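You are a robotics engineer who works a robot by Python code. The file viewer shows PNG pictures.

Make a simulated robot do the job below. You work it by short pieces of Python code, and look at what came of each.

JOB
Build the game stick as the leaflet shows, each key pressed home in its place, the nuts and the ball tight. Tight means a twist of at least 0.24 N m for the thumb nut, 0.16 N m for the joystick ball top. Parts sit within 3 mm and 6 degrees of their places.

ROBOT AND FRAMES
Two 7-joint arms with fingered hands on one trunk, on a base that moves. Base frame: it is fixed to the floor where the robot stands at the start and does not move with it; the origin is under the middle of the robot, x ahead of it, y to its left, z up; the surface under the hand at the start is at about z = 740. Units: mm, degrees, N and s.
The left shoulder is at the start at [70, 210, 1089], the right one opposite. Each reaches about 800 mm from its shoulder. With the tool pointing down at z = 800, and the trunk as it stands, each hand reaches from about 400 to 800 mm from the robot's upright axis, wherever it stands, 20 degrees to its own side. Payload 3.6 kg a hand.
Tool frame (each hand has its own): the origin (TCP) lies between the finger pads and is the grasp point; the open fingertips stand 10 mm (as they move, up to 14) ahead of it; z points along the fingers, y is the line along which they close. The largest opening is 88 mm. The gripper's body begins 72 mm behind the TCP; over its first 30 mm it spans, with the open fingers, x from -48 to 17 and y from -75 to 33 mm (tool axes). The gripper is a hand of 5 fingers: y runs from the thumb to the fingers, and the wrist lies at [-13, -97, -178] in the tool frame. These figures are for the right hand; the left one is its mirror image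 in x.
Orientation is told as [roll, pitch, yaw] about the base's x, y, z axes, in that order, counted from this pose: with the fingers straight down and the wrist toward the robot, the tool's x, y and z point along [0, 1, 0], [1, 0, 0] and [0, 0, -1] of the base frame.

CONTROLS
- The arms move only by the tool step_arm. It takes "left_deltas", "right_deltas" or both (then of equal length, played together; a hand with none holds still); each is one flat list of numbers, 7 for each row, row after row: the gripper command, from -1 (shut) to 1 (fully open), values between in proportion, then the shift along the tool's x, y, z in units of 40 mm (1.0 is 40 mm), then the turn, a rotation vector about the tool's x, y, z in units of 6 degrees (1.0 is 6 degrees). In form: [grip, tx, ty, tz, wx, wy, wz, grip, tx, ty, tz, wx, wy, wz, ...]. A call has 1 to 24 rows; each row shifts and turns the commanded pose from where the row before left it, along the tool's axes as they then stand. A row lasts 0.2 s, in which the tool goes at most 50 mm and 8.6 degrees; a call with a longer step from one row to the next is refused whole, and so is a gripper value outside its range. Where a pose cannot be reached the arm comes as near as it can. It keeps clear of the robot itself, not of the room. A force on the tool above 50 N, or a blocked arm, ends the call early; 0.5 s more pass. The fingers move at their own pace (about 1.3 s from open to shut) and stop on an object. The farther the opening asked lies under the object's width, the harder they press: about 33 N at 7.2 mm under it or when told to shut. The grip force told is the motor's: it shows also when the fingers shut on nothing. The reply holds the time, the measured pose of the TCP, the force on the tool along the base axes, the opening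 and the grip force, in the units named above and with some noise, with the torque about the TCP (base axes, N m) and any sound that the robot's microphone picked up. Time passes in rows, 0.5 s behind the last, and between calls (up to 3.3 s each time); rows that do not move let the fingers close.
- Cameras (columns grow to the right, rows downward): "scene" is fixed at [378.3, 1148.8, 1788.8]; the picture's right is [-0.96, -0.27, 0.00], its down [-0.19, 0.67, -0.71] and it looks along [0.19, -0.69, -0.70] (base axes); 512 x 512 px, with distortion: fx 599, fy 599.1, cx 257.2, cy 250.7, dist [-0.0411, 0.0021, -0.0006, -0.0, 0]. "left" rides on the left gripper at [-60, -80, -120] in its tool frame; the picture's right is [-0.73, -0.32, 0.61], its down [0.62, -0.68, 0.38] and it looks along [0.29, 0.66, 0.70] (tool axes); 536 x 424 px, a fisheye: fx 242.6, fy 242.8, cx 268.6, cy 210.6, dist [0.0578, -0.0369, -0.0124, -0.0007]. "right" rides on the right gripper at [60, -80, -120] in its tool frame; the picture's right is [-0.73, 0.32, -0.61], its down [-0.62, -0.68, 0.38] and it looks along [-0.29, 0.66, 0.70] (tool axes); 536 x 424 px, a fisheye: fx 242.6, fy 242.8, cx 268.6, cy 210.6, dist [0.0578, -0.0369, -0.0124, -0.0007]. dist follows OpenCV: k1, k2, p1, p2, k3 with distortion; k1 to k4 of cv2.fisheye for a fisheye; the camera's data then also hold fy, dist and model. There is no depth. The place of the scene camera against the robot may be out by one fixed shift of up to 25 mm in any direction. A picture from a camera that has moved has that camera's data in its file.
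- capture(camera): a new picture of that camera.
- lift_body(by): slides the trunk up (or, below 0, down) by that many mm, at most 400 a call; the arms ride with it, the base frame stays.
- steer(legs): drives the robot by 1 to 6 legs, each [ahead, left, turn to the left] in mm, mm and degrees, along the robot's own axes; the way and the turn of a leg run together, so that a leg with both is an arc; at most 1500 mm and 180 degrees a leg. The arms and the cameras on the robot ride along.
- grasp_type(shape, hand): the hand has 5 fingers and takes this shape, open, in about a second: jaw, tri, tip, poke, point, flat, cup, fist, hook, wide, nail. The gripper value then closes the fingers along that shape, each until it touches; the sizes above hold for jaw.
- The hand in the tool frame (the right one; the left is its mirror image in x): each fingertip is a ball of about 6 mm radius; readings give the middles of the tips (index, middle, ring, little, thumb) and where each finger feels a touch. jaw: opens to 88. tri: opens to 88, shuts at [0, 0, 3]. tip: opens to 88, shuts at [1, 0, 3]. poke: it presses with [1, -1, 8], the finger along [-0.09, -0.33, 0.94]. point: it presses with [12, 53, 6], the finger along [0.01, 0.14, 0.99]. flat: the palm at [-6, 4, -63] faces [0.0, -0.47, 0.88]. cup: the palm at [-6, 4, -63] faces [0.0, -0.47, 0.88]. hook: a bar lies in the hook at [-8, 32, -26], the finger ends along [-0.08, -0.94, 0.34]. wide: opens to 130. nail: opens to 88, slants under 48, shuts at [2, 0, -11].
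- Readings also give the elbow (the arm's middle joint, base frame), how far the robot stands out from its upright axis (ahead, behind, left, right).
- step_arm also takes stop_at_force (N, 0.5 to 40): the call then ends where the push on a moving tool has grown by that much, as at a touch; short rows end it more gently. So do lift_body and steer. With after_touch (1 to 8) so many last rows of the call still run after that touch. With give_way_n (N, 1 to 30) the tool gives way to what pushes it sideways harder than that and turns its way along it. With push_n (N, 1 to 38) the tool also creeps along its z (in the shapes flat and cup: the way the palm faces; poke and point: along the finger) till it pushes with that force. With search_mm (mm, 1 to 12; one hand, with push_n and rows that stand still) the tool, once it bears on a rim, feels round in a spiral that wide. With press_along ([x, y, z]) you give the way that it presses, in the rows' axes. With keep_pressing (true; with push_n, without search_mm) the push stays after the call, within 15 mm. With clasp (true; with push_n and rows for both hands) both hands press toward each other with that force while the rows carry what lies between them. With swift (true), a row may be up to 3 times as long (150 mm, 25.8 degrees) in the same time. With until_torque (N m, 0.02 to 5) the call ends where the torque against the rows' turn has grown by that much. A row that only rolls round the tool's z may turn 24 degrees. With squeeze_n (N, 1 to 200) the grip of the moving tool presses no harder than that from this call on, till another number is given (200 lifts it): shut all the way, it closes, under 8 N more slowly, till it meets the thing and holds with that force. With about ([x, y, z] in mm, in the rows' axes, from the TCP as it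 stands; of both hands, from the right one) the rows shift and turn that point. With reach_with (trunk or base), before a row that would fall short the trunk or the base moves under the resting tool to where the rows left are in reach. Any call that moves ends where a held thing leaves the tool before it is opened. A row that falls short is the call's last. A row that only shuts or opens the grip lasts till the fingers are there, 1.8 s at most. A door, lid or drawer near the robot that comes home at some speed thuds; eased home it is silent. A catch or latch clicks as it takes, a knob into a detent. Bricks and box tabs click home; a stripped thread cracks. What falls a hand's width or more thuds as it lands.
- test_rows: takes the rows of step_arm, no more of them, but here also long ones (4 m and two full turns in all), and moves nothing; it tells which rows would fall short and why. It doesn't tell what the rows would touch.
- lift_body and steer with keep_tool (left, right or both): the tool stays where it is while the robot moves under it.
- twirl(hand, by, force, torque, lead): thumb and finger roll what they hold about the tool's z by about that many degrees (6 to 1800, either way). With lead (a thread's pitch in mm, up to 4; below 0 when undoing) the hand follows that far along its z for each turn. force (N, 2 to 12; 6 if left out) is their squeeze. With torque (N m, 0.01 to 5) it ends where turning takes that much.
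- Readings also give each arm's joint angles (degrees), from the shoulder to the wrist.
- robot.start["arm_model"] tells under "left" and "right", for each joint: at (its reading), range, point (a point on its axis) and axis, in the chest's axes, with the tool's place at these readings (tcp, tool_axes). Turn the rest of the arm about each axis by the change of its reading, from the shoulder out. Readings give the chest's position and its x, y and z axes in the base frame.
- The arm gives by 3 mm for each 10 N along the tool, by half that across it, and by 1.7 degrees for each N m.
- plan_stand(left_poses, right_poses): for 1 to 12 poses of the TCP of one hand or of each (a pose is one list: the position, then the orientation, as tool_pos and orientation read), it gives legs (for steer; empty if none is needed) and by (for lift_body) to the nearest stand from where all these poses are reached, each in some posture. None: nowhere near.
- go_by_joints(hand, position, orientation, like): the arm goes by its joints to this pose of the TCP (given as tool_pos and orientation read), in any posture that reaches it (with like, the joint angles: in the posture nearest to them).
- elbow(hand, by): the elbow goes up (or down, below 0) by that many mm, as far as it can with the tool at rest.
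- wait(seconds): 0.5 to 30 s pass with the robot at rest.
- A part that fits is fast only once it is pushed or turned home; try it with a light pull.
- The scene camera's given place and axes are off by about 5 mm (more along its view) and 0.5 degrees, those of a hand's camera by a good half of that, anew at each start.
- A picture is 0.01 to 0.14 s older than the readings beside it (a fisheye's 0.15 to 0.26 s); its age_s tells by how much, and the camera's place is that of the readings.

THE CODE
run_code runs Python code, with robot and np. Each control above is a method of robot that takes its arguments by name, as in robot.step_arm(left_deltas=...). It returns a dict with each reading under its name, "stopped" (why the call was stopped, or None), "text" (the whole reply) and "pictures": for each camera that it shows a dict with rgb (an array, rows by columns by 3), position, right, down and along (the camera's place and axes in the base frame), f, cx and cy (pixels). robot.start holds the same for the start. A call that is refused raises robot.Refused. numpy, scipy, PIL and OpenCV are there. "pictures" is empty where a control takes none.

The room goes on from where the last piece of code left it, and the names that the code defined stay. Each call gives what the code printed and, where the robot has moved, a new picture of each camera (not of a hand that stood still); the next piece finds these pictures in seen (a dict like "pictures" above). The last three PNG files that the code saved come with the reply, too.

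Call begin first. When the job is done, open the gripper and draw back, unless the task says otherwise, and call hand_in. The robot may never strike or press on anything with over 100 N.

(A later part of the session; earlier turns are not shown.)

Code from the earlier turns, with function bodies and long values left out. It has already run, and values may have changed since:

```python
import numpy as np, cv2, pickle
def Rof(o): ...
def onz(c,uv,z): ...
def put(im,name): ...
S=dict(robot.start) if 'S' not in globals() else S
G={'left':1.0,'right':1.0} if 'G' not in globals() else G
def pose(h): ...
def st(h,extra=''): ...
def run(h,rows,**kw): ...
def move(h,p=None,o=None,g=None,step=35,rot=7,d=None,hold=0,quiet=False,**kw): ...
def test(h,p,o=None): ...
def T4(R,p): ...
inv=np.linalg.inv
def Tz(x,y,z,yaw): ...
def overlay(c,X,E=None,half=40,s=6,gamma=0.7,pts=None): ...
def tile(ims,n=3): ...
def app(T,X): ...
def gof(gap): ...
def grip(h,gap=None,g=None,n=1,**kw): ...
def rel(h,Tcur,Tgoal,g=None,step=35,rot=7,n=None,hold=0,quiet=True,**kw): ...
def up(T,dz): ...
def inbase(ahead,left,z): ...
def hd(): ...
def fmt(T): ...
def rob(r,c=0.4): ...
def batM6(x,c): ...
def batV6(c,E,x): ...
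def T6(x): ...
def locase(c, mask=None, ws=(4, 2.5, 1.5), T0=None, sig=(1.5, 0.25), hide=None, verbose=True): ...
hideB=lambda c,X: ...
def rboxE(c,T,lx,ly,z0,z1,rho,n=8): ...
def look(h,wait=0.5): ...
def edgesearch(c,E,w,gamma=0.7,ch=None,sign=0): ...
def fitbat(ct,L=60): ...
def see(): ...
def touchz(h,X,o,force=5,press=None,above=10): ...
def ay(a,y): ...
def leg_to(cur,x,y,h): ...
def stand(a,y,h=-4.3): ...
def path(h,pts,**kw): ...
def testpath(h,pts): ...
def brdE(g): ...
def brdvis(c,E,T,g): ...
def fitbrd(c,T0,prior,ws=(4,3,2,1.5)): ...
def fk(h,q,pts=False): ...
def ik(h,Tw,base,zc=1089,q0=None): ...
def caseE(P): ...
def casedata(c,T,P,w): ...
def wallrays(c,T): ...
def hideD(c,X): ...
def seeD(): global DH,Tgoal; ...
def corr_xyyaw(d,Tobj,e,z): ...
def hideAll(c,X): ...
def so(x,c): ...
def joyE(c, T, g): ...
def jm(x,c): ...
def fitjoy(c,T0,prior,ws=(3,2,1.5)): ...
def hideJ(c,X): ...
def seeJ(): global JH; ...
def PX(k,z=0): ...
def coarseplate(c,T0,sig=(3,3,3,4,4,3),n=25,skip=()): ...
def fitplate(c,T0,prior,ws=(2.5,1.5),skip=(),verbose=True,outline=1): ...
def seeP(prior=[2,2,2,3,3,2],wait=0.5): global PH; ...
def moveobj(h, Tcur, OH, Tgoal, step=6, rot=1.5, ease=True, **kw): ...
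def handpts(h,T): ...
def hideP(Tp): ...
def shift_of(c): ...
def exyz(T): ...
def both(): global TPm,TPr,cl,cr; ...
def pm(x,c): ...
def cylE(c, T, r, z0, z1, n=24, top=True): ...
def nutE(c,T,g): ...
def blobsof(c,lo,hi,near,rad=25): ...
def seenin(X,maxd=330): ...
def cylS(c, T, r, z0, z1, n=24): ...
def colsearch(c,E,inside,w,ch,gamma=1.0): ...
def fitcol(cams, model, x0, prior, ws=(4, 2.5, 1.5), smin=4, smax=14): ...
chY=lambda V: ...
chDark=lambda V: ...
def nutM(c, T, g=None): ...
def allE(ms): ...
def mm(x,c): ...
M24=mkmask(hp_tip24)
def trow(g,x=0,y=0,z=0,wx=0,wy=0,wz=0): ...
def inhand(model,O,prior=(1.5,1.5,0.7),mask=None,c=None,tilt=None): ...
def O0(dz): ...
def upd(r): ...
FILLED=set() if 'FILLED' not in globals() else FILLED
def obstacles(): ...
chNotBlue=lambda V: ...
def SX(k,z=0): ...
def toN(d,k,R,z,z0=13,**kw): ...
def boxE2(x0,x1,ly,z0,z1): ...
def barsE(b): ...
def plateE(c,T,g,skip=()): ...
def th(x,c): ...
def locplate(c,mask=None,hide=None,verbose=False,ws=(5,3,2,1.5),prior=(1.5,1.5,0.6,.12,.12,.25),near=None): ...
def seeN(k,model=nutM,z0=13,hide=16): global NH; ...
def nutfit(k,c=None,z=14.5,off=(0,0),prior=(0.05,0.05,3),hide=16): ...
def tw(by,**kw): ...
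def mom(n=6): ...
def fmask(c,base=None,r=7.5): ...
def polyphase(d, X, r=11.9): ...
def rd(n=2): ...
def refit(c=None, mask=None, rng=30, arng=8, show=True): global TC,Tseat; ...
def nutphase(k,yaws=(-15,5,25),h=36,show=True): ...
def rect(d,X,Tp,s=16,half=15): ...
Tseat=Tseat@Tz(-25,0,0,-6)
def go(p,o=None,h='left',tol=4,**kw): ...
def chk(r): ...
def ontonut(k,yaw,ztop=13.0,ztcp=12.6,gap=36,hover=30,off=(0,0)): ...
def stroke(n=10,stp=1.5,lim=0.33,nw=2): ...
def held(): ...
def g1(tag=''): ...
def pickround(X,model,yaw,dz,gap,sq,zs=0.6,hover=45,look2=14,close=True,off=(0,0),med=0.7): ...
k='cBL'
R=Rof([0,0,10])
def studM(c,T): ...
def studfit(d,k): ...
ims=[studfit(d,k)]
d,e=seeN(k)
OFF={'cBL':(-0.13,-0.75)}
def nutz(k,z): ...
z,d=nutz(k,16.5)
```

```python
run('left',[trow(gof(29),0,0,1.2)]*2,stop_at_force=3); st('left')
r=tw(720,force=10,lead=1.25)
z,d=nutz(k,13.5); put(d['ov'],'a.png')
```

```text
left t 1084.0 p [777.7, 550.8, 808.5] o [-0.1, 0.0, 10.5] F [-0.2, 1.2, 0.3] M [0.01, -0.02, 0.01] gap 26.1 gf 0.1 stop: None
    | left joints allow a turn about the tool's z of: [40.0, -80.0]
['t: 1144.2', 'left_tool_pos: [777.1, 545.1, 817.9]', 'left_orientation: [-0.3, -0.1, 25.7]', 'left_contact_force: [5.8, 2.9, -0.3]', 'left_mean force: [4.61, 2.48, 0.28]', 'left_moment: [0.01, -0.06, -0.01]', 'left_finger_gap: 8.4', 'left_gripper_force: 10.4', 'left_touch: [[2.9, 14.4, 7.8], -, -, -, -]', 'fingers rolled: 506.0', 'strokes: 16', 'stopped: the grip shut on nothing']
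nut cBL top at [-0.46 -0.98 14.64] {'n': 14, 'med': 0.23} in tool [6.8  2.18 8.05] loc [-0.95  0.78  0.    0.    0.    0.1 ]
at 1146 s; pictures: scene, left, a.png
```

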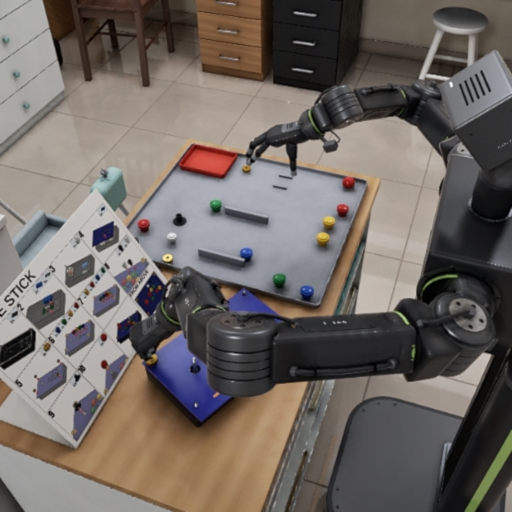

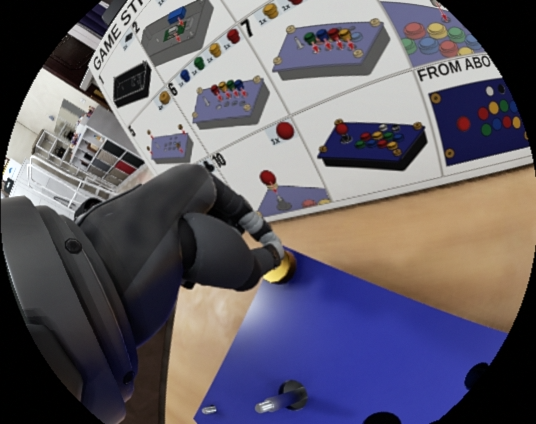

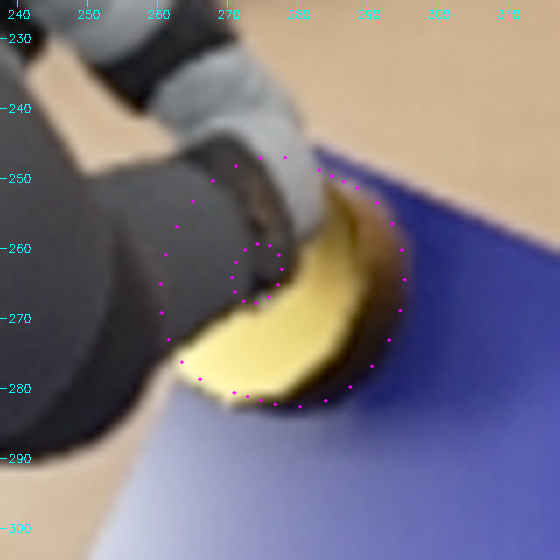

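```python
G['left']=-1
move('left',d=[0,0,14],step=4,quiet=True); grip('left',40); st('left')
FILLED.add('cBL')
cs=nutphase('cBL',yaws=(-20,10,40),show=False)
put(tile([rect(d,d['X'],Tseat) for d in cs],3),'a.png')
print([app(inv(Tseat),d['X'])-PX('cBL') for d in cs])
```

```text
left t 1150.4 p [775.2, 542.9, 830.7] o [-0.3, 0.0, 25.8] F [-0.2, 0.6, 0.0] M [-0.01, 0.02, -0.04] gap 39.6 gf 0.1 stop: None
    | left_mean force: [0.01, -0.01, -0.12]
    | right_mean force: [-0.04, -0.13, -0.01]
    | left joints allow a turn about the tool's z of: [50.0, -60.0]
[(18.3, 0.13, 114), (17.2, 0.12, 114), (14.7, 0.15, 114), (16.2, 0.12, 114), (27.0, 0.11, 110), (28.5, 0.1, 110)] => 18.42187585197022 0.06399008574705366
top [-1.07  0.3  12.65] {'n': 113, 'med': 0.3}
[array([-1.17, -0.08, 13.  ]), array([-1.19, -0.04, 13.  ]), array([-1.13,  0.56, 13.  ])]
at 1159 s; pictures: scene, left, a.png
```

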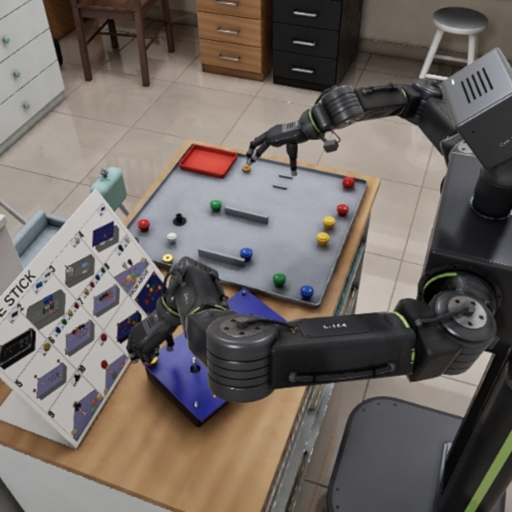

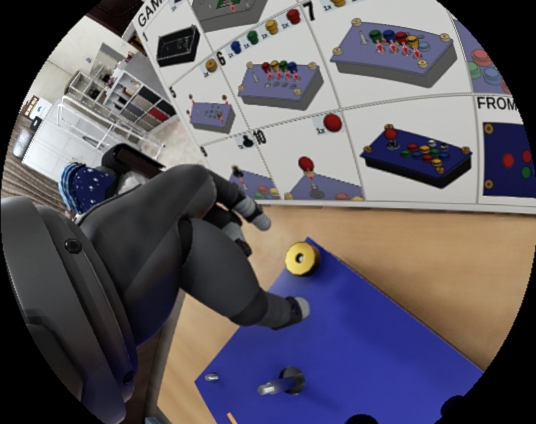

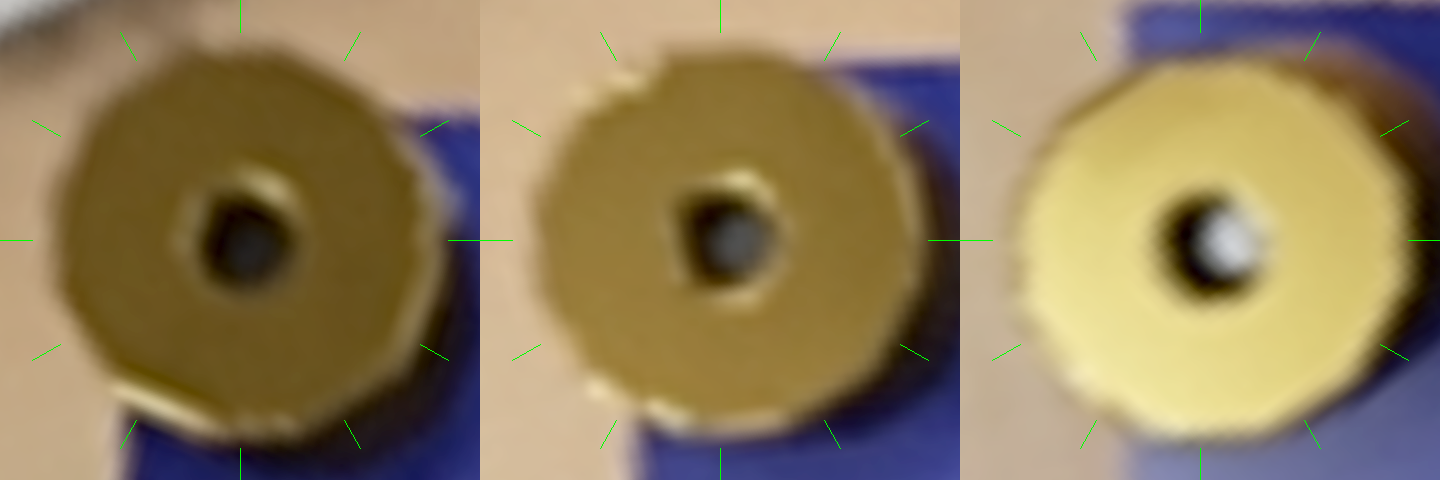

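```python
open('lib26.py','a').write('''
def release(gap=34):
    if held(): grip('left',gap); return True
    print('SLIPPED',S['left_fingertips']); move('left',d=[0,0,22],step=5,quiet=True); grip('left',gap); return False
def quick(deg,lim,rate=2.5,nw=2):
    grip('left',g=-1,squeeze_n=200); m0=S['left_moment'][2]; y0=S['left_orientation'][2]; g1('shut')
    r=run('left',[trow(-1,wz=rate)]*int(round(deg/rate)),until_torque=lim); ms=[r['left_moment'][2]]; stp=r['stopped']; g1('turned')
    for i in range(nw):
        if not held(): break
        r=upd(robot.wait(seconds=0.5)); ms.append(r['left_moment'][2])
    g1('end'); print('m0',m0,'turned',round(y0-S['left_orientation'][2],1),'Mz',ms,np.mean(ms).round(3),stp)
    return release(),ms
''');exec(open('lib26.py').read())
d=ontonut('cBL',36,ztcp=12.3,gap=34)
ok,ms=quick(50,0.27)
```

```text
nut in tool [-0.53  0.1  -1.07] {'n': 39, 'med': 0.31} on plate [-1.18  0.56 13.  ] loc [-1.09  0.63  0.09  0.    0.   -0.02] phase (21.7, 0.07, 82) (22.4, 0.1, 95) None
shut t 1166.1 z 807.4 gap 18.2 gf 33.2 F [-1.9, -0.5, 0.2] Mz -0.03 [-0.4, 15.3, 1.4] [0.7, -15.5, 1.9] [[0.3, 13.2, 2.2], None, None, None, [-0.1, -10.8, 1.8]]
turned t 1172.7 z 806.4 gap 19.2 gf 33.1 F [-4.2, 0.2, 0.2] Mz 0.26 [0.3, 16.8, 2.7] [-0.4, -12.2, 1.9] [[0.0, 14.4, 3.0], None, None, None, [-0.3, -10.4, 1.3]]
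end t 1173.7 z 806.4 gap 19.2 gf 33.4 F [-4.7, 1.6, -0.2] Mz 0.29 [0.3, 16.8, 2.7] [-0.4, -12.2, 1.9] [[0.2, 14.2, 1.9], None, None, None, [0.8, -10.0, 0.8]]
m0 -0.03 turned 49.4 Mz [0.26, 0.26, 0.29] 0.27 None
at 1176 s; pictures: scene, left
```

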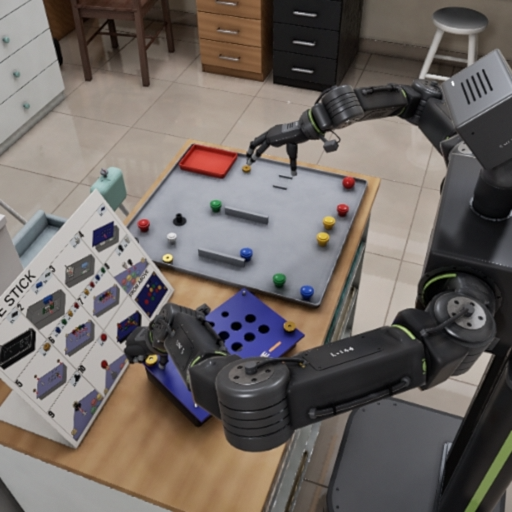

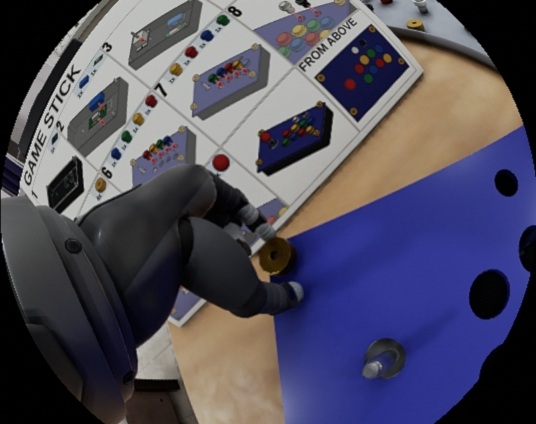

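```python
cs=nutphase('cBL',yaws=(-20,10),show=False)
put(tile([rect(d,d['X'],Tseat) for d in cs],3),'a.png')
```

```text
[(9.5, 0.09, 114), (9.1, 0.1, 114), (10.1, 0.13, 114), (10.6, 0.12, 114)] => 9.886512869858644 0.10922108797210446
top [-0.74  0.68 11.97] {'n': 82, 'med': 0.28}
at 1182 s; pictures: scene, left, a.png
```

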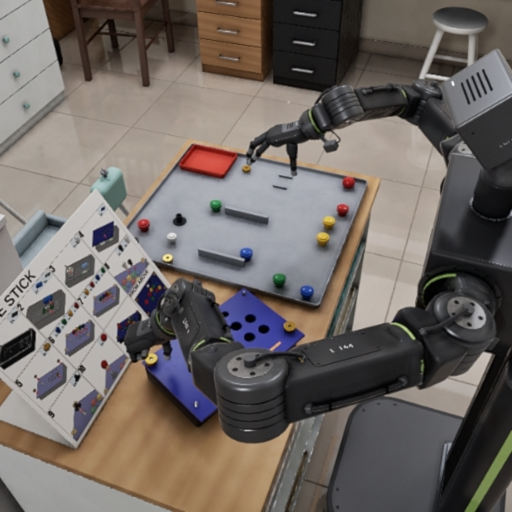

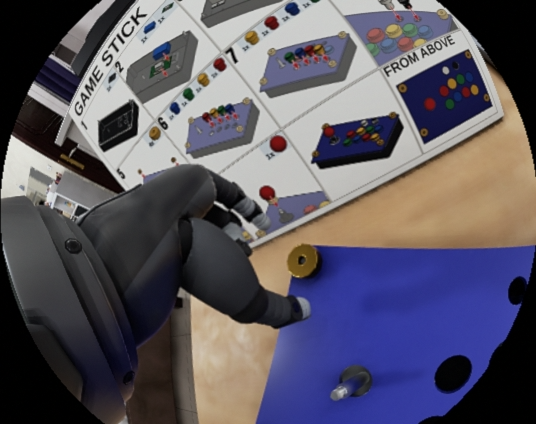

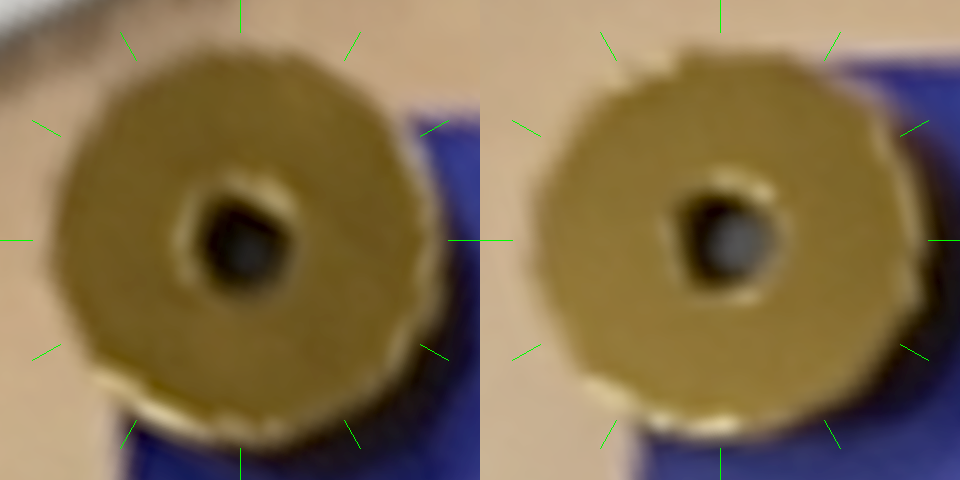

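```python
d=ontonut('cBL',26,ztcp=12.3,gap=34)
ok,ms=quick(22.5,0.33)
```

```text
nut in tool [-0.01  0.13 -0.02] {'n': 39, 'med': 0.28} on plate [-0.96 -0.15 13.  ] loc [-1.76  0.51  0.    0.    0.    0.09] phase (7.8, 0.09, 114) (14.9, 0.1, 92) None
shut t 1188.7 z 807.2 gap 17.6 gf 33.5 F [-1.1, -0.6, 0.2] Mz -0.01 [0.2, 15.1, 2.4] [-0.1, -14.3, 2.2] [[0.2, 13.2, 2.8], None, None, None, [0.3, -10.8, 1.9]]
turned t 1191.2 z 807.6 gap 17.7 gf 33.3 F [-4.9, 3.9, 0.7] Mz 0.21 [0.2, 15.1, 2.4] [-7.5, -13.9, 1.9] [[-0.4, 13.3, 3.7], None, None, None, [-5.0, -11.0, 2.4]]
end t 1191.2 z 807.6 gap 17.7 gf 33.3 F [-4.9, 3.9, 0.7] Mz 0.21 [0.2, 15.1, 2.4] [-7.5, -13.9, 1.9] [[-0.4, 13.3, 3.7], None, None, None, [-5.0, -11.0, 2.4]]
m0 -0.01 turned 21.9 Mz [0.21] 0.21 None
SLIPPED [[0.2, 15.1, 2.4], [6.8, -2.2, -49.7], [21.1, -3.0, -55.1], [31.5, -4.2, -58.7], [-7.5, -13.9, 1.9]]
 left t 1193.3 p [776.0, 553.0, 829.5] o [0.0, -0.3, 3.3] F [-0.7, -0.6, 1.3] M [0.01, -0.02, -0.01] gap 0.0 gf 0.0 stop: stopped in row 5 (left hand): the held thing left the tool; the commanded pose is now the measured one
    | left joints allow a turn about the tool's z of: [30.0, -90.0]
    | stopped in row 5 (left hand): the held thing left the tool; the commanded pose is now the measured one
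at 1194 s; pictures: scene, left
```

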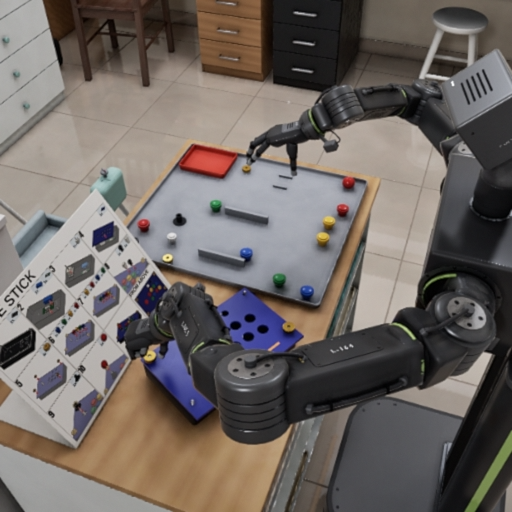

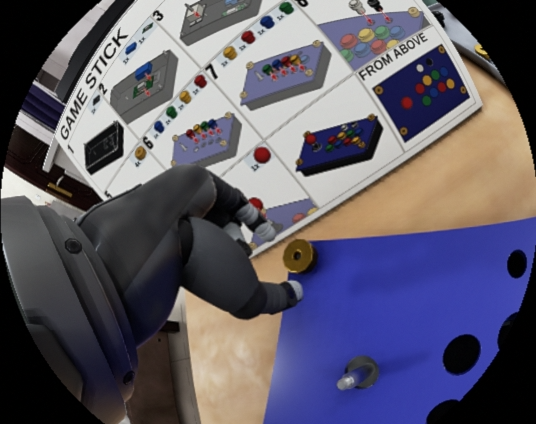

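```python
open('lib26.py','a').write('''
def held():
    tp=np.array(S['left_fingertips']); return tp[0,1]-tp[4,1]>24 and abs(tp[4,0]-tp[0,0])<14
''');exec(open('lib26.py').read())
go(app(Tseat,[30,60,90]),[0,0,0])
d=refit(rng=12,arng=3,show=False)
go(SX('cBL',50),[0,0,0])
cs=nutphase('cBL',yaws=(-20,10),show=False)
put(tile([rect(d,d['X'],Tseat) for d in cs],3),'a.png')
```

```text
locplate [ 0.    0.    0.14  0.   -0.   -0.  ] 279 0.14
plate [658.31 474.38 795.  ] -31.39841444635176 coarse [ 3.  0. -1.] 0.07239681882025199
[(16.0, 0.18, 114), (15.0, 0.13, 113), (10.9, 0.15, 114), (11.1, 0.12, 114)] => 13.450277918468714 0.1282527943323512
top [-0.42  0.04 12.42] {'n': 83, 'med': 0.3}
at 1203 s; pictures: scene, left, a.png
```

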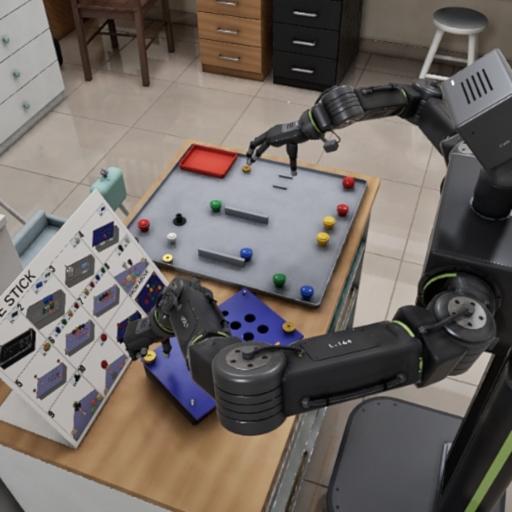

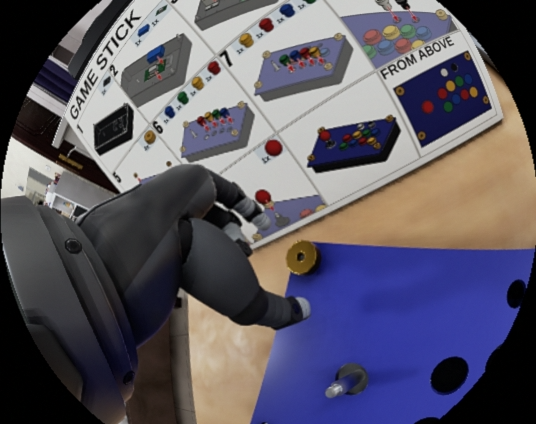

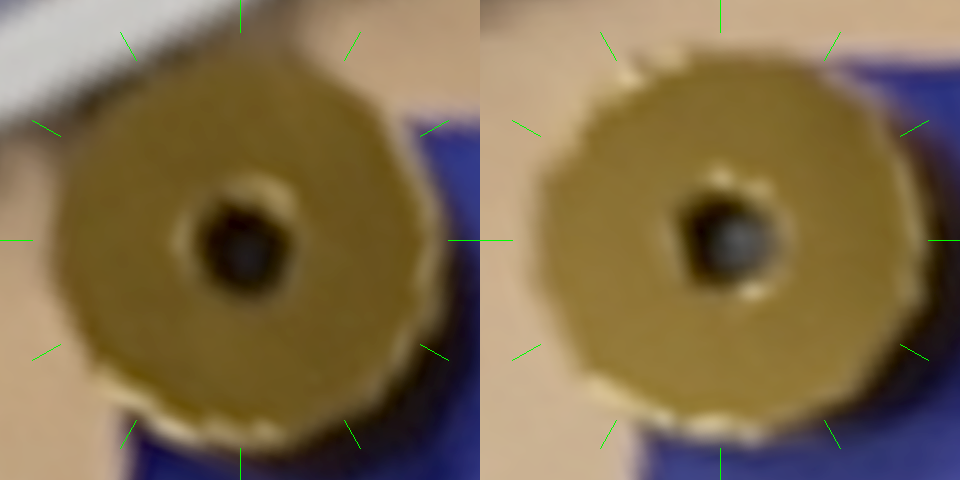

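```python
open('lib26.py','a').write('''
def biased(n=12,stp=2.0,lim=0.33,Fb=5.0,pre=0):
    grip('left',g=-1,squeeze_n=200); g1('shut'); out=[]; y0=S['left_orientation'][2]; tot=0
    if pre: run('left',[trow(-1,x=-0.15,wz=pre/3)]*3)
    for i in range(n):
        Ft=np.array(S['left_contact_force'])@pose('left')[1]; want=Fb*np.clip(S['left_moment'][2]/0.2,0.3,1)
        dx=float(np.clip(-(want-Ft[0])*0.14,-0.5,0.5)); dx=max(dx,-3.0-tot); tot+=dx
        r=run('left',[trow(-1,x=dx,wz=stp)]); mz=r['left_moment'][2]; tp=S['left_fingertips']; Ft=np.array(S['left_contact_force'])@pose('left')[1]; out.append(mz)
        print('turn %.1f dx %.1f Mz %.2f Ft'%(y0-S['left_orientation'][2],tot,mz),Ft,'gap',S['left_finger_gap'],tp[0],tp[4],r['stopped'] or '')
        if r['stopped'] or not held() or abs(tp[4][0])>4.5 or abs(tp[0][0])>4.5: break
        if len(out)>=2 and np.mean(out[-2:])>lim: break
    if held():
        ms=[upd(robot.wait(seconds=0.5))['left_moment'][2] for i in range(2)]; print('hold',ms)
    return release(),out
''');exec(open('lib26.py').read())
d=ontonut('cBL',25,ztcp=12.3,gap=34)
ok,ms=biased(n=14,pre=5)
```

```text
nut in tool [-0.7  -0.18 -0.87] {'n': 37, 'med': 0.25} on plate [-0.78 -0.31 13.  ] loc [-0.24  1.16  0.13  0.    0.01 -0.07] phase (21.1, 0.15, 114) (11.8, 0.22, 88) None
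shut t 1209.3 z 807.7 gap 15.2 gf 33.0 F [-2.6, -1.3, 0.3] Mz 0.03 [-0.2, 15.4, 3.4] [-0.3, -14.5, 2.6] [[0.2, 14.4, 2.8], None, None, None, [0.8, -10.9, 2.2]]
turn 6.2 dx 0.0 Mz 0.09 Ft [ 2.64 -5.13  0.5 ] gap 15.1 [-0.2, 15.4, 3.4] [-2.9, -14.8, 2.6] 
turn 8.3 dx 0.1 Mz 0.07 Ft [ 2.16 -3.85 -0.38] gap 15.2 [-0.2, 15.4, 3.4] [-2.9, -14.8, 2.6] 
turn 10.2 dx 0.2 Mz 0.15 Ft [ 2.79 -4.45  0.03] gap 16.0 [-0.2, 15.4, 3.4] [-2.0, -13.8, 1.9] 
turn 12.4 dx 0.0 Mz 0.21 Ft [ 2.29 -5.44 -1.1 ] gap 16.1 [-0.2, 15.4, 3.4] [-2.9, -12.3, 1.7] 
turn 13.9 dx -0.4 Mz 0.25 Ft [ 2.78 -6.19  0.74] gap 16.1 [-0.2, 15.4, 3.4] [-2.8, -14.2, 1.8] 
turn 15.9 dx -0.7 Mz 0.30 Ft [ 3.23 -5.98  0.5 ] gap 16.9 [-0.2, 15.4, 3.4] [-3.3, -13.8, 2.0] 
turn 18.0 dx -0.9 Mz 0.26 Ft [ 2.88 -6.72 -0.38] gap 17.2 [-0.2, 15.4, 3.4] [-2.5, -12.5, 1.9] 
turn 19.9 dx -1.2 Mz 0.29 Ft [ 2.15 -5.55 -0.37] gap 17.2 [-0.2, 17.8, 3.4] [-0.9, -12.5, 2.1] 
turn 22.1 dx -1.6 Mz 0.30 Ft [ 2.28 -6.61 -0.08] gap 17.2 [-0.2, 17.8, 3.4] [0.8, -13.2, 2.0] 
turn 23.8 dx -2.0 Mz 0.30 Ft [ 2.89 -7.66  1.23] gap 17.2 [-0.2, 17.8, 3.4] [0.8, -13.2, 2.0] 
turn 26.3 dx -2.3 Mz 0.22 Ft [-6.69 -5.99 -0.21] gap 18.1 [-2.0, 14.4, 3.1] [4.5, -13.7, 2.2] 
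turn 28.4 dx -2.8 Mz 0.21 Ft [-5.13 -6.17 -1.3 ] gap 18.1 [-2.0, 14.4, 3.1] [1.5, -12.2, 1.7] 
turn 30.2 dx -3.0 Mz 0.10 Ft [-5.58 -5.57  1.24] gap 17.5 [-0.2, 14.8, 2.7] [0.9, -13.0, 2.4] 
turn 32.8 dx -3.0 Mz 0.03 Ft [-4.7  -5.88  0.43] gap 17.5 [-0.2, 14.8, 2.7] [-0.3, -13.8, 2.2] 
hold [0.07, 0.08]
at 1225 s; pictures: scene, left
```

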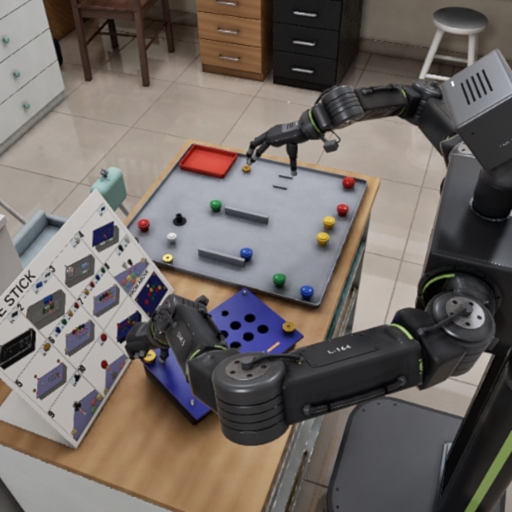

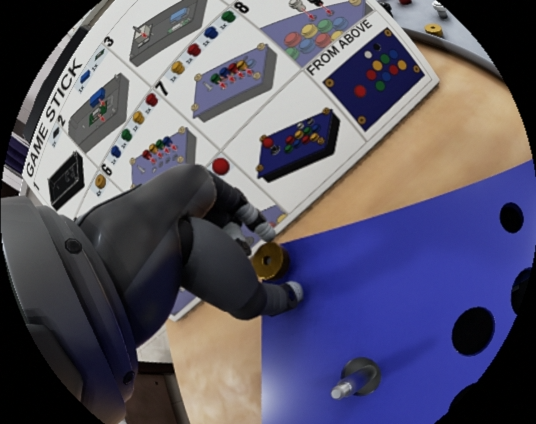

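```python
move('left',d=[0,0,60],step=10,stop_at_force=4,quiet=True)
go(app(Tseat,[30,60,90]),[0,0,0])
d=refit(rng=12,arng=3,show=False)
go(inbase(520,150,930),[0,0,-5],g=gof(36))
stand(160,-220)
print(test('left',[792.8,-158.2,757],[0,0,-5]))
go([792.8,-158.2,840],[0,0,-5])
c=look('left'); put(overlay(c,[792.8,-158.2,757],allE(nutM(c,Tz(792.8,-158.2,756.9,0))),half=80,s=5),'a.png')
```

```text
locplate [-0.    0.   -0.06  0.   -0.   -0.  ] 271 0.1
plate [658.55 475.74 795.  ] -31.49463724466772 coarse [0. 0. 0.] 0.07048539393306252
base [145.1, -221.2, -4.0]
every row is in reach
left fingertips at the last pose, as now bent (base frame): [[816.0, -160.0, 753.0], [790.0, -151.0, 796.0], [788.0, -137.0, 802.0], [788.0, -126.0, 808.0], [767.0, -156.0, 754.0]]
at 1237 s; pictures: scene, right, left, a.png
```

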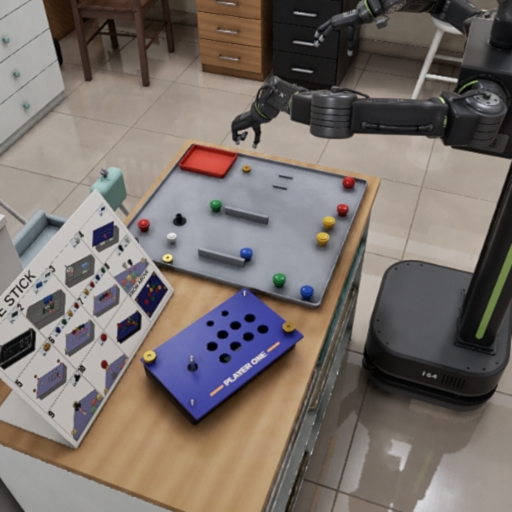

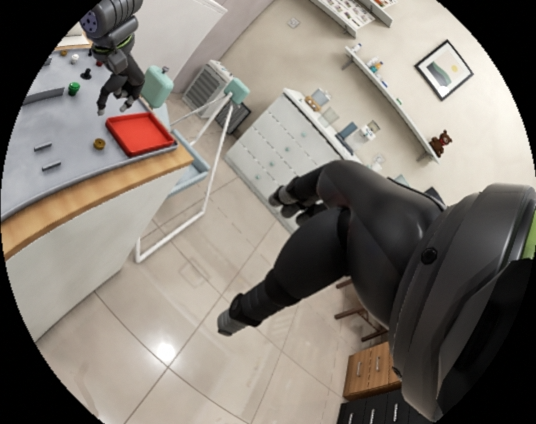

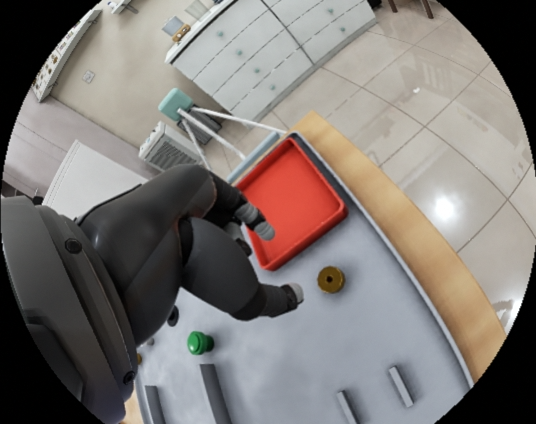

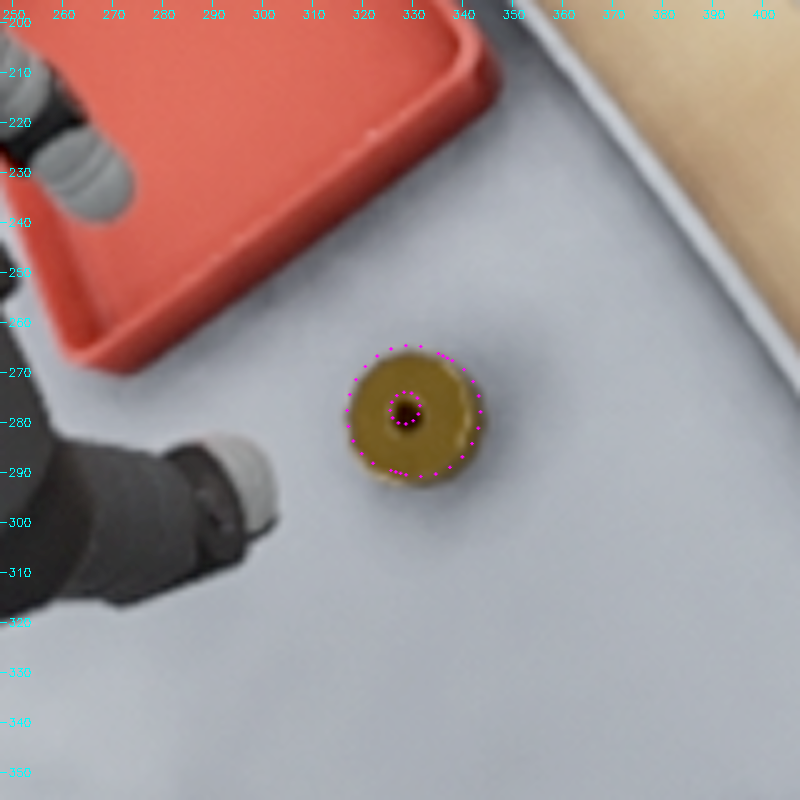

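```python
for uv,z in (((343,221),744.5),((275,270),744.5),((338,207),760),((266,267),760)):
    print(onz(c,np.array(uv,float),z))
for yaw in (-45,-35,35,45): print(yaw,test('left',[792.8,-158.2,757],[0,0,yaw]))
```

```text
[ 834.14 -199.83  744.5 ]
[ 843.64 -108.3   744.5 ]
[ 840.47 -205.75  760.  ]
[ 844.1 -107.8  760. ]
-45 every row is in reach
left fingertips at the last pose, as now bent (base frame): [[812.0, -174.0, 754.0], [798.0, -150.0, 797.0], [805.0, -138.0, 803.0], [812.0, -130.0, 809.0], [777.0, -139.0, 755.0]]
-35 every row is in reach
left fingertips at the last pose, as now bent (base frame): [[814.0, -170.0, 754.0], [796.0, -149.0, 797.0], [802.0, -136.0, 803.0], [807.0, -128.0, 809.0], [774.0, -142.0, 755.0]]
35 every row is in reach
left fingertips at the last pose, as now bent (base frame): [[814.0, -143.0, 754.0], [788.0, -153.0, 797.0], [778.0, -143.0, 803.0], [771.0, -136.0, 809.0], [774.0, -171.0, 755.0]]
45 every row is in reach
left fingertips at the last pose, as now bent (base frame): [[811.0, -140.0, 754.0], [787.0, -154.0, 797.0], [775.0, -146.0, 803.0], [767.0, -140.0, 809.0], [777.0, -174.0, 755.0]]
at 1237 s; pictures: scene
```

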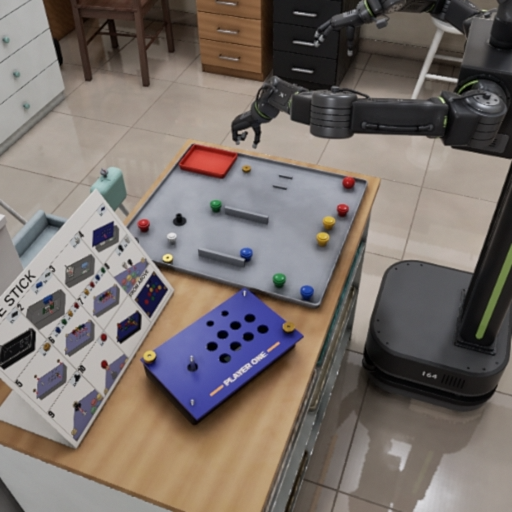

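```python
go([792.8,-158.2,815],[0,0,35])
XC=pickround([792.0,-158.2,756.7],nutM,35,0,33,10)
if not 18<S['left_finger_gap']<24: raise Exception('no nut')
run('left',[trow(-1,0,0,-8)]*5)
go(inbase(540,120,930),[0,0,10]); st('left')
NH,c=inhand(nutM,O0(0),prior=(2,2,2))
stand(110,220)
k='cBR'; R=Rof([0,0,10])
go(SX(k,100),R)
d=refit(mask=M24,rng=8,arng=2,show=False)
go(SX(k,54),R); NZ=0.0
d,e=seeN(k); im=studfit(d,k)
put(tile([overlay(d,SX(k),d['E'],half=70,s=4),im,c['ov']]),'a.png')
```

```text
fit [ 791.19 -157.6   756.38] {'n': 38, 'med': 0.13}
fit [ 791.18 -158.29  756.78] {'n': 36, 'med': 0.23}
in tool [ 0.29 -0.03  0.65] {'n': 37, 'med': 0.28} None
 left t 1246.3 p [792.1, -158.9, 757.2] o [0.2, -0.2, 35.1] F [0.4, 0.5, -0.6] M [0.0, 0.01, 0.02] gap 17.7 gf 10.1 stop: None
    | left_mean force: [0.11, -0.01, 0.26]
    | left_touch: [[0.5, 11.4, 2.3], -, -, -, [-0.2, -13.5, 2.7]]
    | right_mean force: [0.26, -0.23, 0.08]
    | left joints allow a turn about the tool's z of: [60.0, -40.0]
Traceback (most recent call last):
  File "code146", line 3, in <module>
    if not 18<S['left_finger_gap']<24: raise Exception('no nut')
                                       ^^^^^^^^^^^^^^^^^^^^^^^^^
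Exception: no nut
at 1246 s; pictures: scene, left, a.png
```

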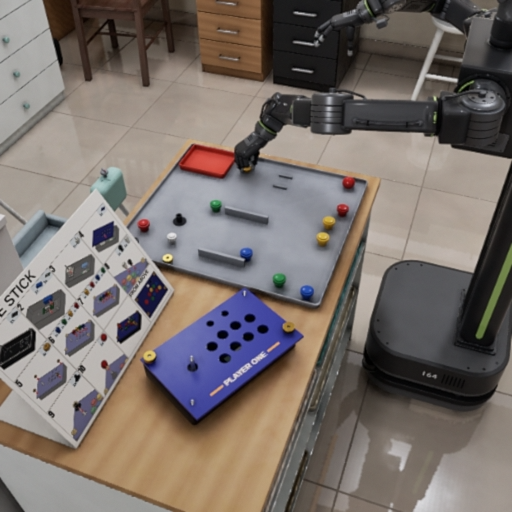

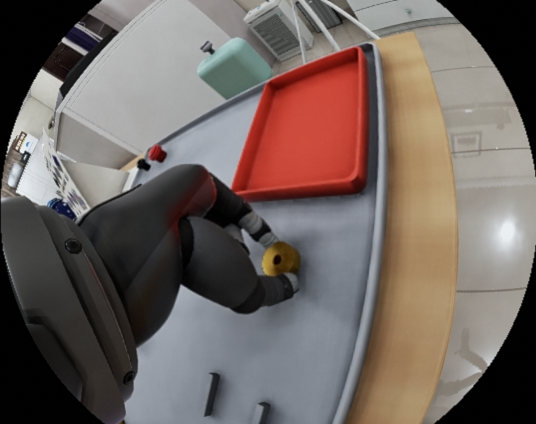

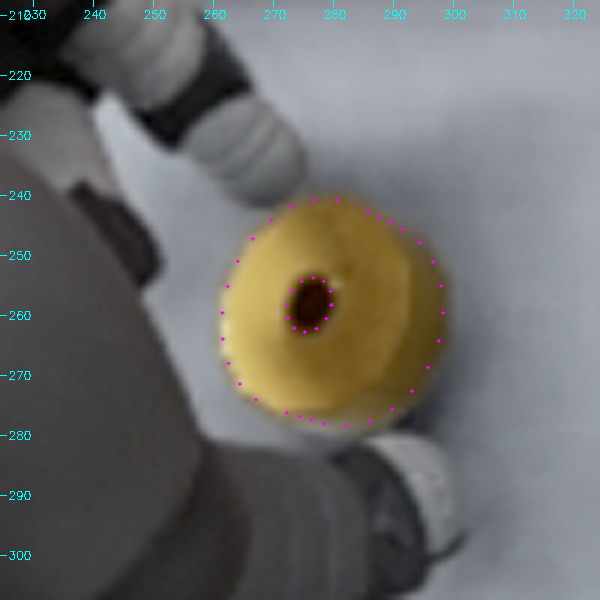

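```python
chk(run('left',[trow(-1,0,0,-8)]*4)); g1('lifted')
NH,c=inhand(nutM,O0(0),prior=(2,2,2))
if not held(): raise Exception('no nut')
go(inbase(540,120,930),[0,0,10]); g1()
stand(110,220)
k='cBR'; R=Rof([0,0,10])
go(SX(k,100),R)
d=refit(mask=M24,rng=8,arng=2,show=False)
go(SX(k,54),R); NZ=0.5
d,e=seeN(k); im=studfit(d,k); g1()
put(tile([overlay(d,SX(k),d['E'],half=70,s=4),im,c['ov']]),'a.png')
```

```text
lifted t 1247.7 z 788.2 gap 17.7 gf 10.1 F [0.8, 0.0, -0.5] Mz -0.03 [-0.1, 15.0, 2.4] [-0.1, -16.8, 2.6] [[0.3, 11.2, 2.9], None, None, None, [0.7, -13.0, 2.2]]
in hand [ 0.03 -1.91  0.28] axis [  0.    0.  -57.3] {'n': 24, 'med': 0.2}
 t 1250.0 z 932.1 gap 17.7 gf 10.4 F [0.6, 0.0, -0.2] Mz 0.01 [-0.1, 15.0, 2.4] [-0.1, -16.8, 2.6] [[0.3, 11.5, 3.6], None, None, None, [-0.6, -13.3, 2.4]]
base [130.1, 227.5, -4.3]
locplate [-0.01  0.01 -0.07 -0.   -0.    0.01] 230 0.12
plate [658.12 475.32 795.  ] -31.610170130588216 coarse [ 2.   -2.   -0.67] 0.182404573889276
in hand [-0.35 -1.51  0.5 ] axis [  0.    0.  -57.3] {'n': 25, 'med': 0.12}
   err (bottom) [-0.24 -0.59 41.64] loc [ 0.3   0.1   0.4   0.02  0.02 -0.01] [0.22, -0.26, -0.55]
stud off [-0.37 -1.03] {'n': 22, 'med': 0.3}
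 t 1256.3 z 850.3 gap 17.7 gf 10.1 F [-0.8, 0.2, -0.8] Mz 0.01 [-0.1, 15.0, 2.4] [-0.3, -16.6, 2.1] [[-0.8, 10.9, 3.9], None, None, None, [-0.4, -13.3, 2.2]]
at 1256 s; pictures: scene, right, left, a.png
```

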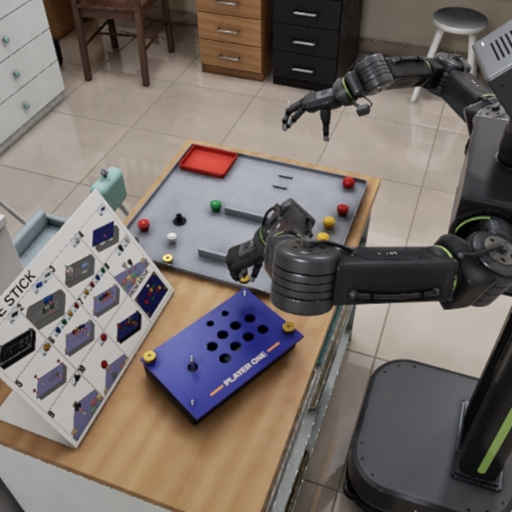

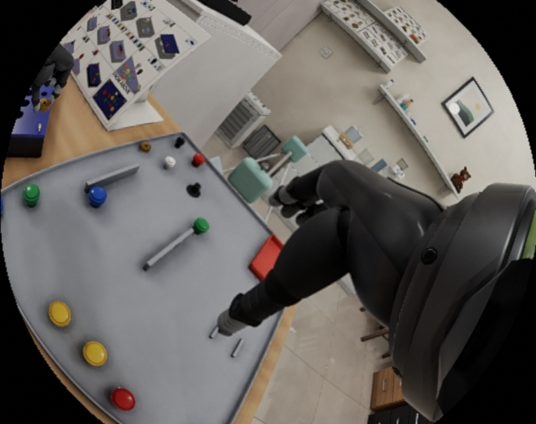

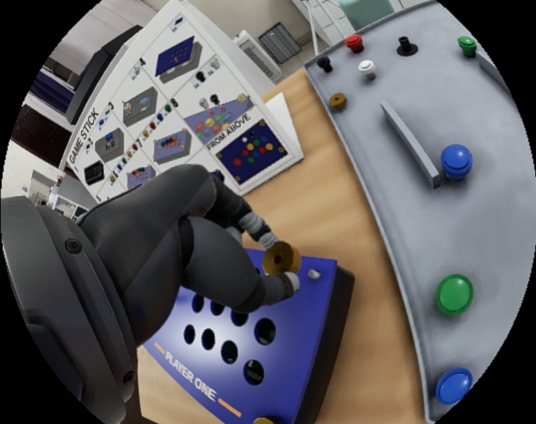

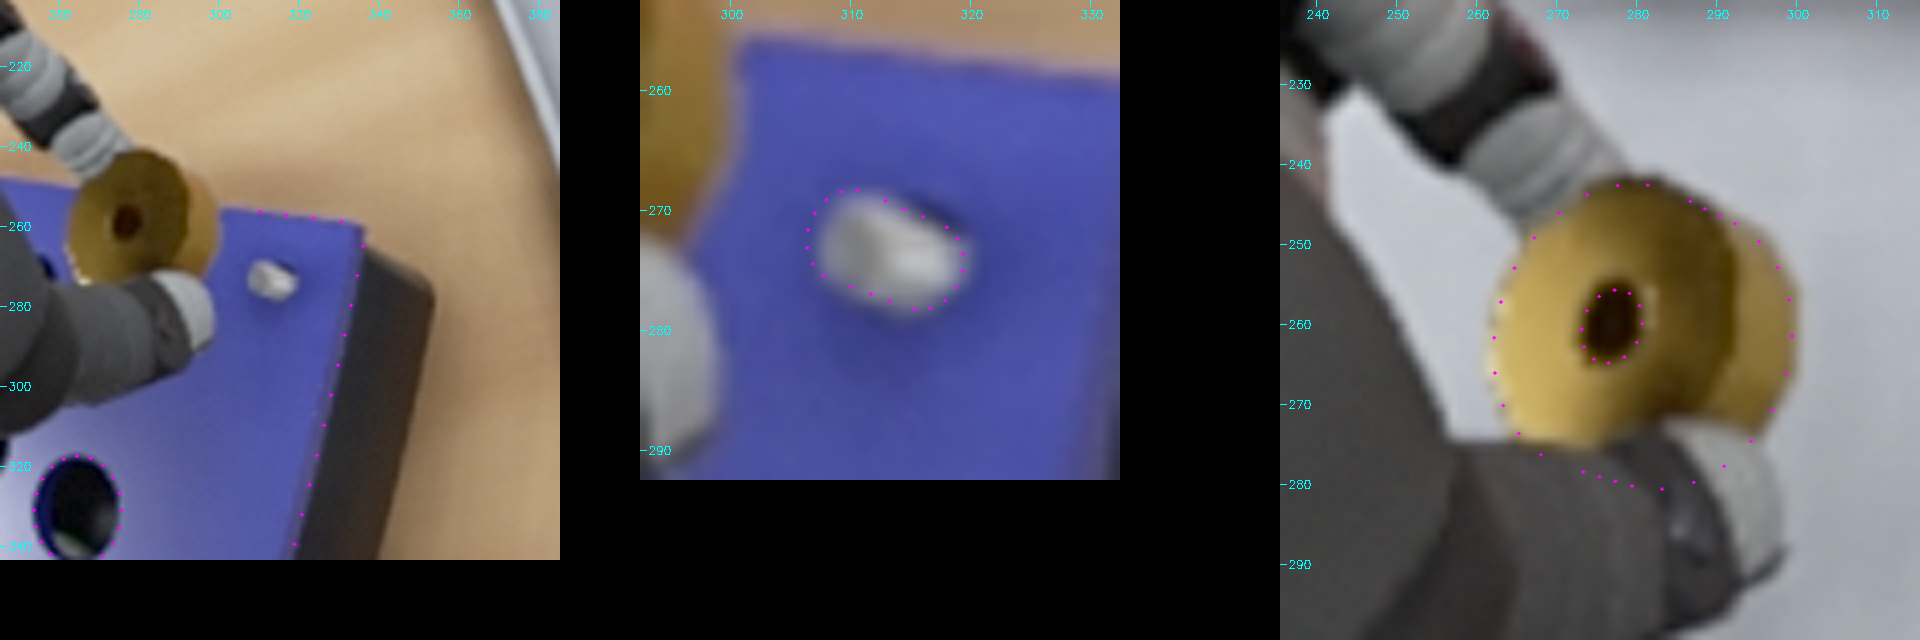

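```python
open('lib26.py','a').write('''
def nutdown(k,R,d,off):
    global NH
    off=np.array([off[0],off[1],0.]); O=Tseat[:3,:3]@off
    def to(d,z,**kw): return chk(rel('left',d['T'],T4(R,SX(k,z)+O-R@app(NH,[0,0,-13])),**kw))
    to(d,22,step=10); d,e=seeN(k)
    for i in range(3):
        to(d,13.5,step=5,stop_at_force=3); d,e=seeN(k)
        if np.hypot(*(e-off)[:2])<0.5: break
    r=run('left',[trow(-1,0,0,1)]*11,stop_at_force=3); st('left'); d,e=seeN(k)
    return d,e
''');exec(open('lib26.py').read())
d,e=nutdown(k,R,d,(-0.25,-0.65)); OFF[k]=(-0.25,-0.65)
put(overlay(d,SX(k,10),d['E'],half=40,s=8),'a.png')
if e[2]<7.5:
    r=tw(720,force=8,lead=1.25)
    z,d=nutz(k,15.5); put(d['ov'],'b.png')
```

```text
in hand [-0.38 -1.47  0.5 ] axis [  0.    0.  -57.3] {'n': 25, 'med': 0.19}
   err (bottom) [ 0.52  0.27 21.35] loc [-0.83 -0.49 -0.18 -0.   -0.   -0.1 ] [0.19, 0.06, -0.25]
in hand [-0.43 -1.42  0.5 ] axis [  0.    0.  -57.3] {'n': 25, 'med': 0.16}
   err (bottom) [-0.41 -1.27 14.91] loc [-0.17  0.16  0.55  0.03  0.03 -0.01] [-0.05, -0.25, -0.41]
in hand [-0.27 -1.31  0.5 ] axis [  0.    0.  -57.3] {'n': 26, 'med': 0.17}
   err (bottom) [-0.36 -0.8  13.33] loc [ 0.81  0.21  0.55  0.03  0.03 -0.03] [0.15, 0.03, -0.06]
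 left t 1263.9 p [650.5, 333.4, 811.8] o [0.3, 0.1, 10.1] F [0.6, 3.1, 1.8] M [0.01, -0.01, -0.01] gap 17.2 gf 10.6 stop: stopped in row 11 (left hand): the force on the tool changed by as much as was asked; the commanded pose now lies on the row's line, as far along as the tool got
    | left_touch: [[-1.0, 10.5, 3.0], -, -, -, [0.5, -12.1, 2.3]]
    | left joints allow a turn about the tool's z of: [50.0, -90.0]
    | stopped in row 11 (left hand): the force on the tool changed by as much as was asked; the commanded pose now lies on the row's line, as far along as the tool got
in hand [ 0.29 -0.97  0.5 ] axis [ -0.    0.  -57.3] {'n': 20, 'med': 0.13}
   err (bottom) [-0.64  1.    3.54] loc [-0.3  -0.04  0.23  0.02  0.02 -0.08] [0.79, 2.23, 0.24]
['t: 1308.2', 'left_tool_pos: [650.5, 332.5, 808.4]', 'left_orientation: [0.3, 0.2, 10.2]', 'left_contact_force: [-0.3, 0.3, -0.8]', 'left_moment: [0.02, 0.0, 0.0]', 'left_finger_gap: 24.4', 'left_gripper_force: 0.1', 'fingers rolled: 721.0', 'strokes: 22']
nut cBR top at [-0.78 -0.89 15.65] {'n': 22, 'med': 0.29} in tool [-1.06 -1.76 -1.9 ] loc [ 0.49 -0.05 -0.05  0.    0.   -0.09]
at 1309 s; pictures: scene, left, a.png, b.png
```

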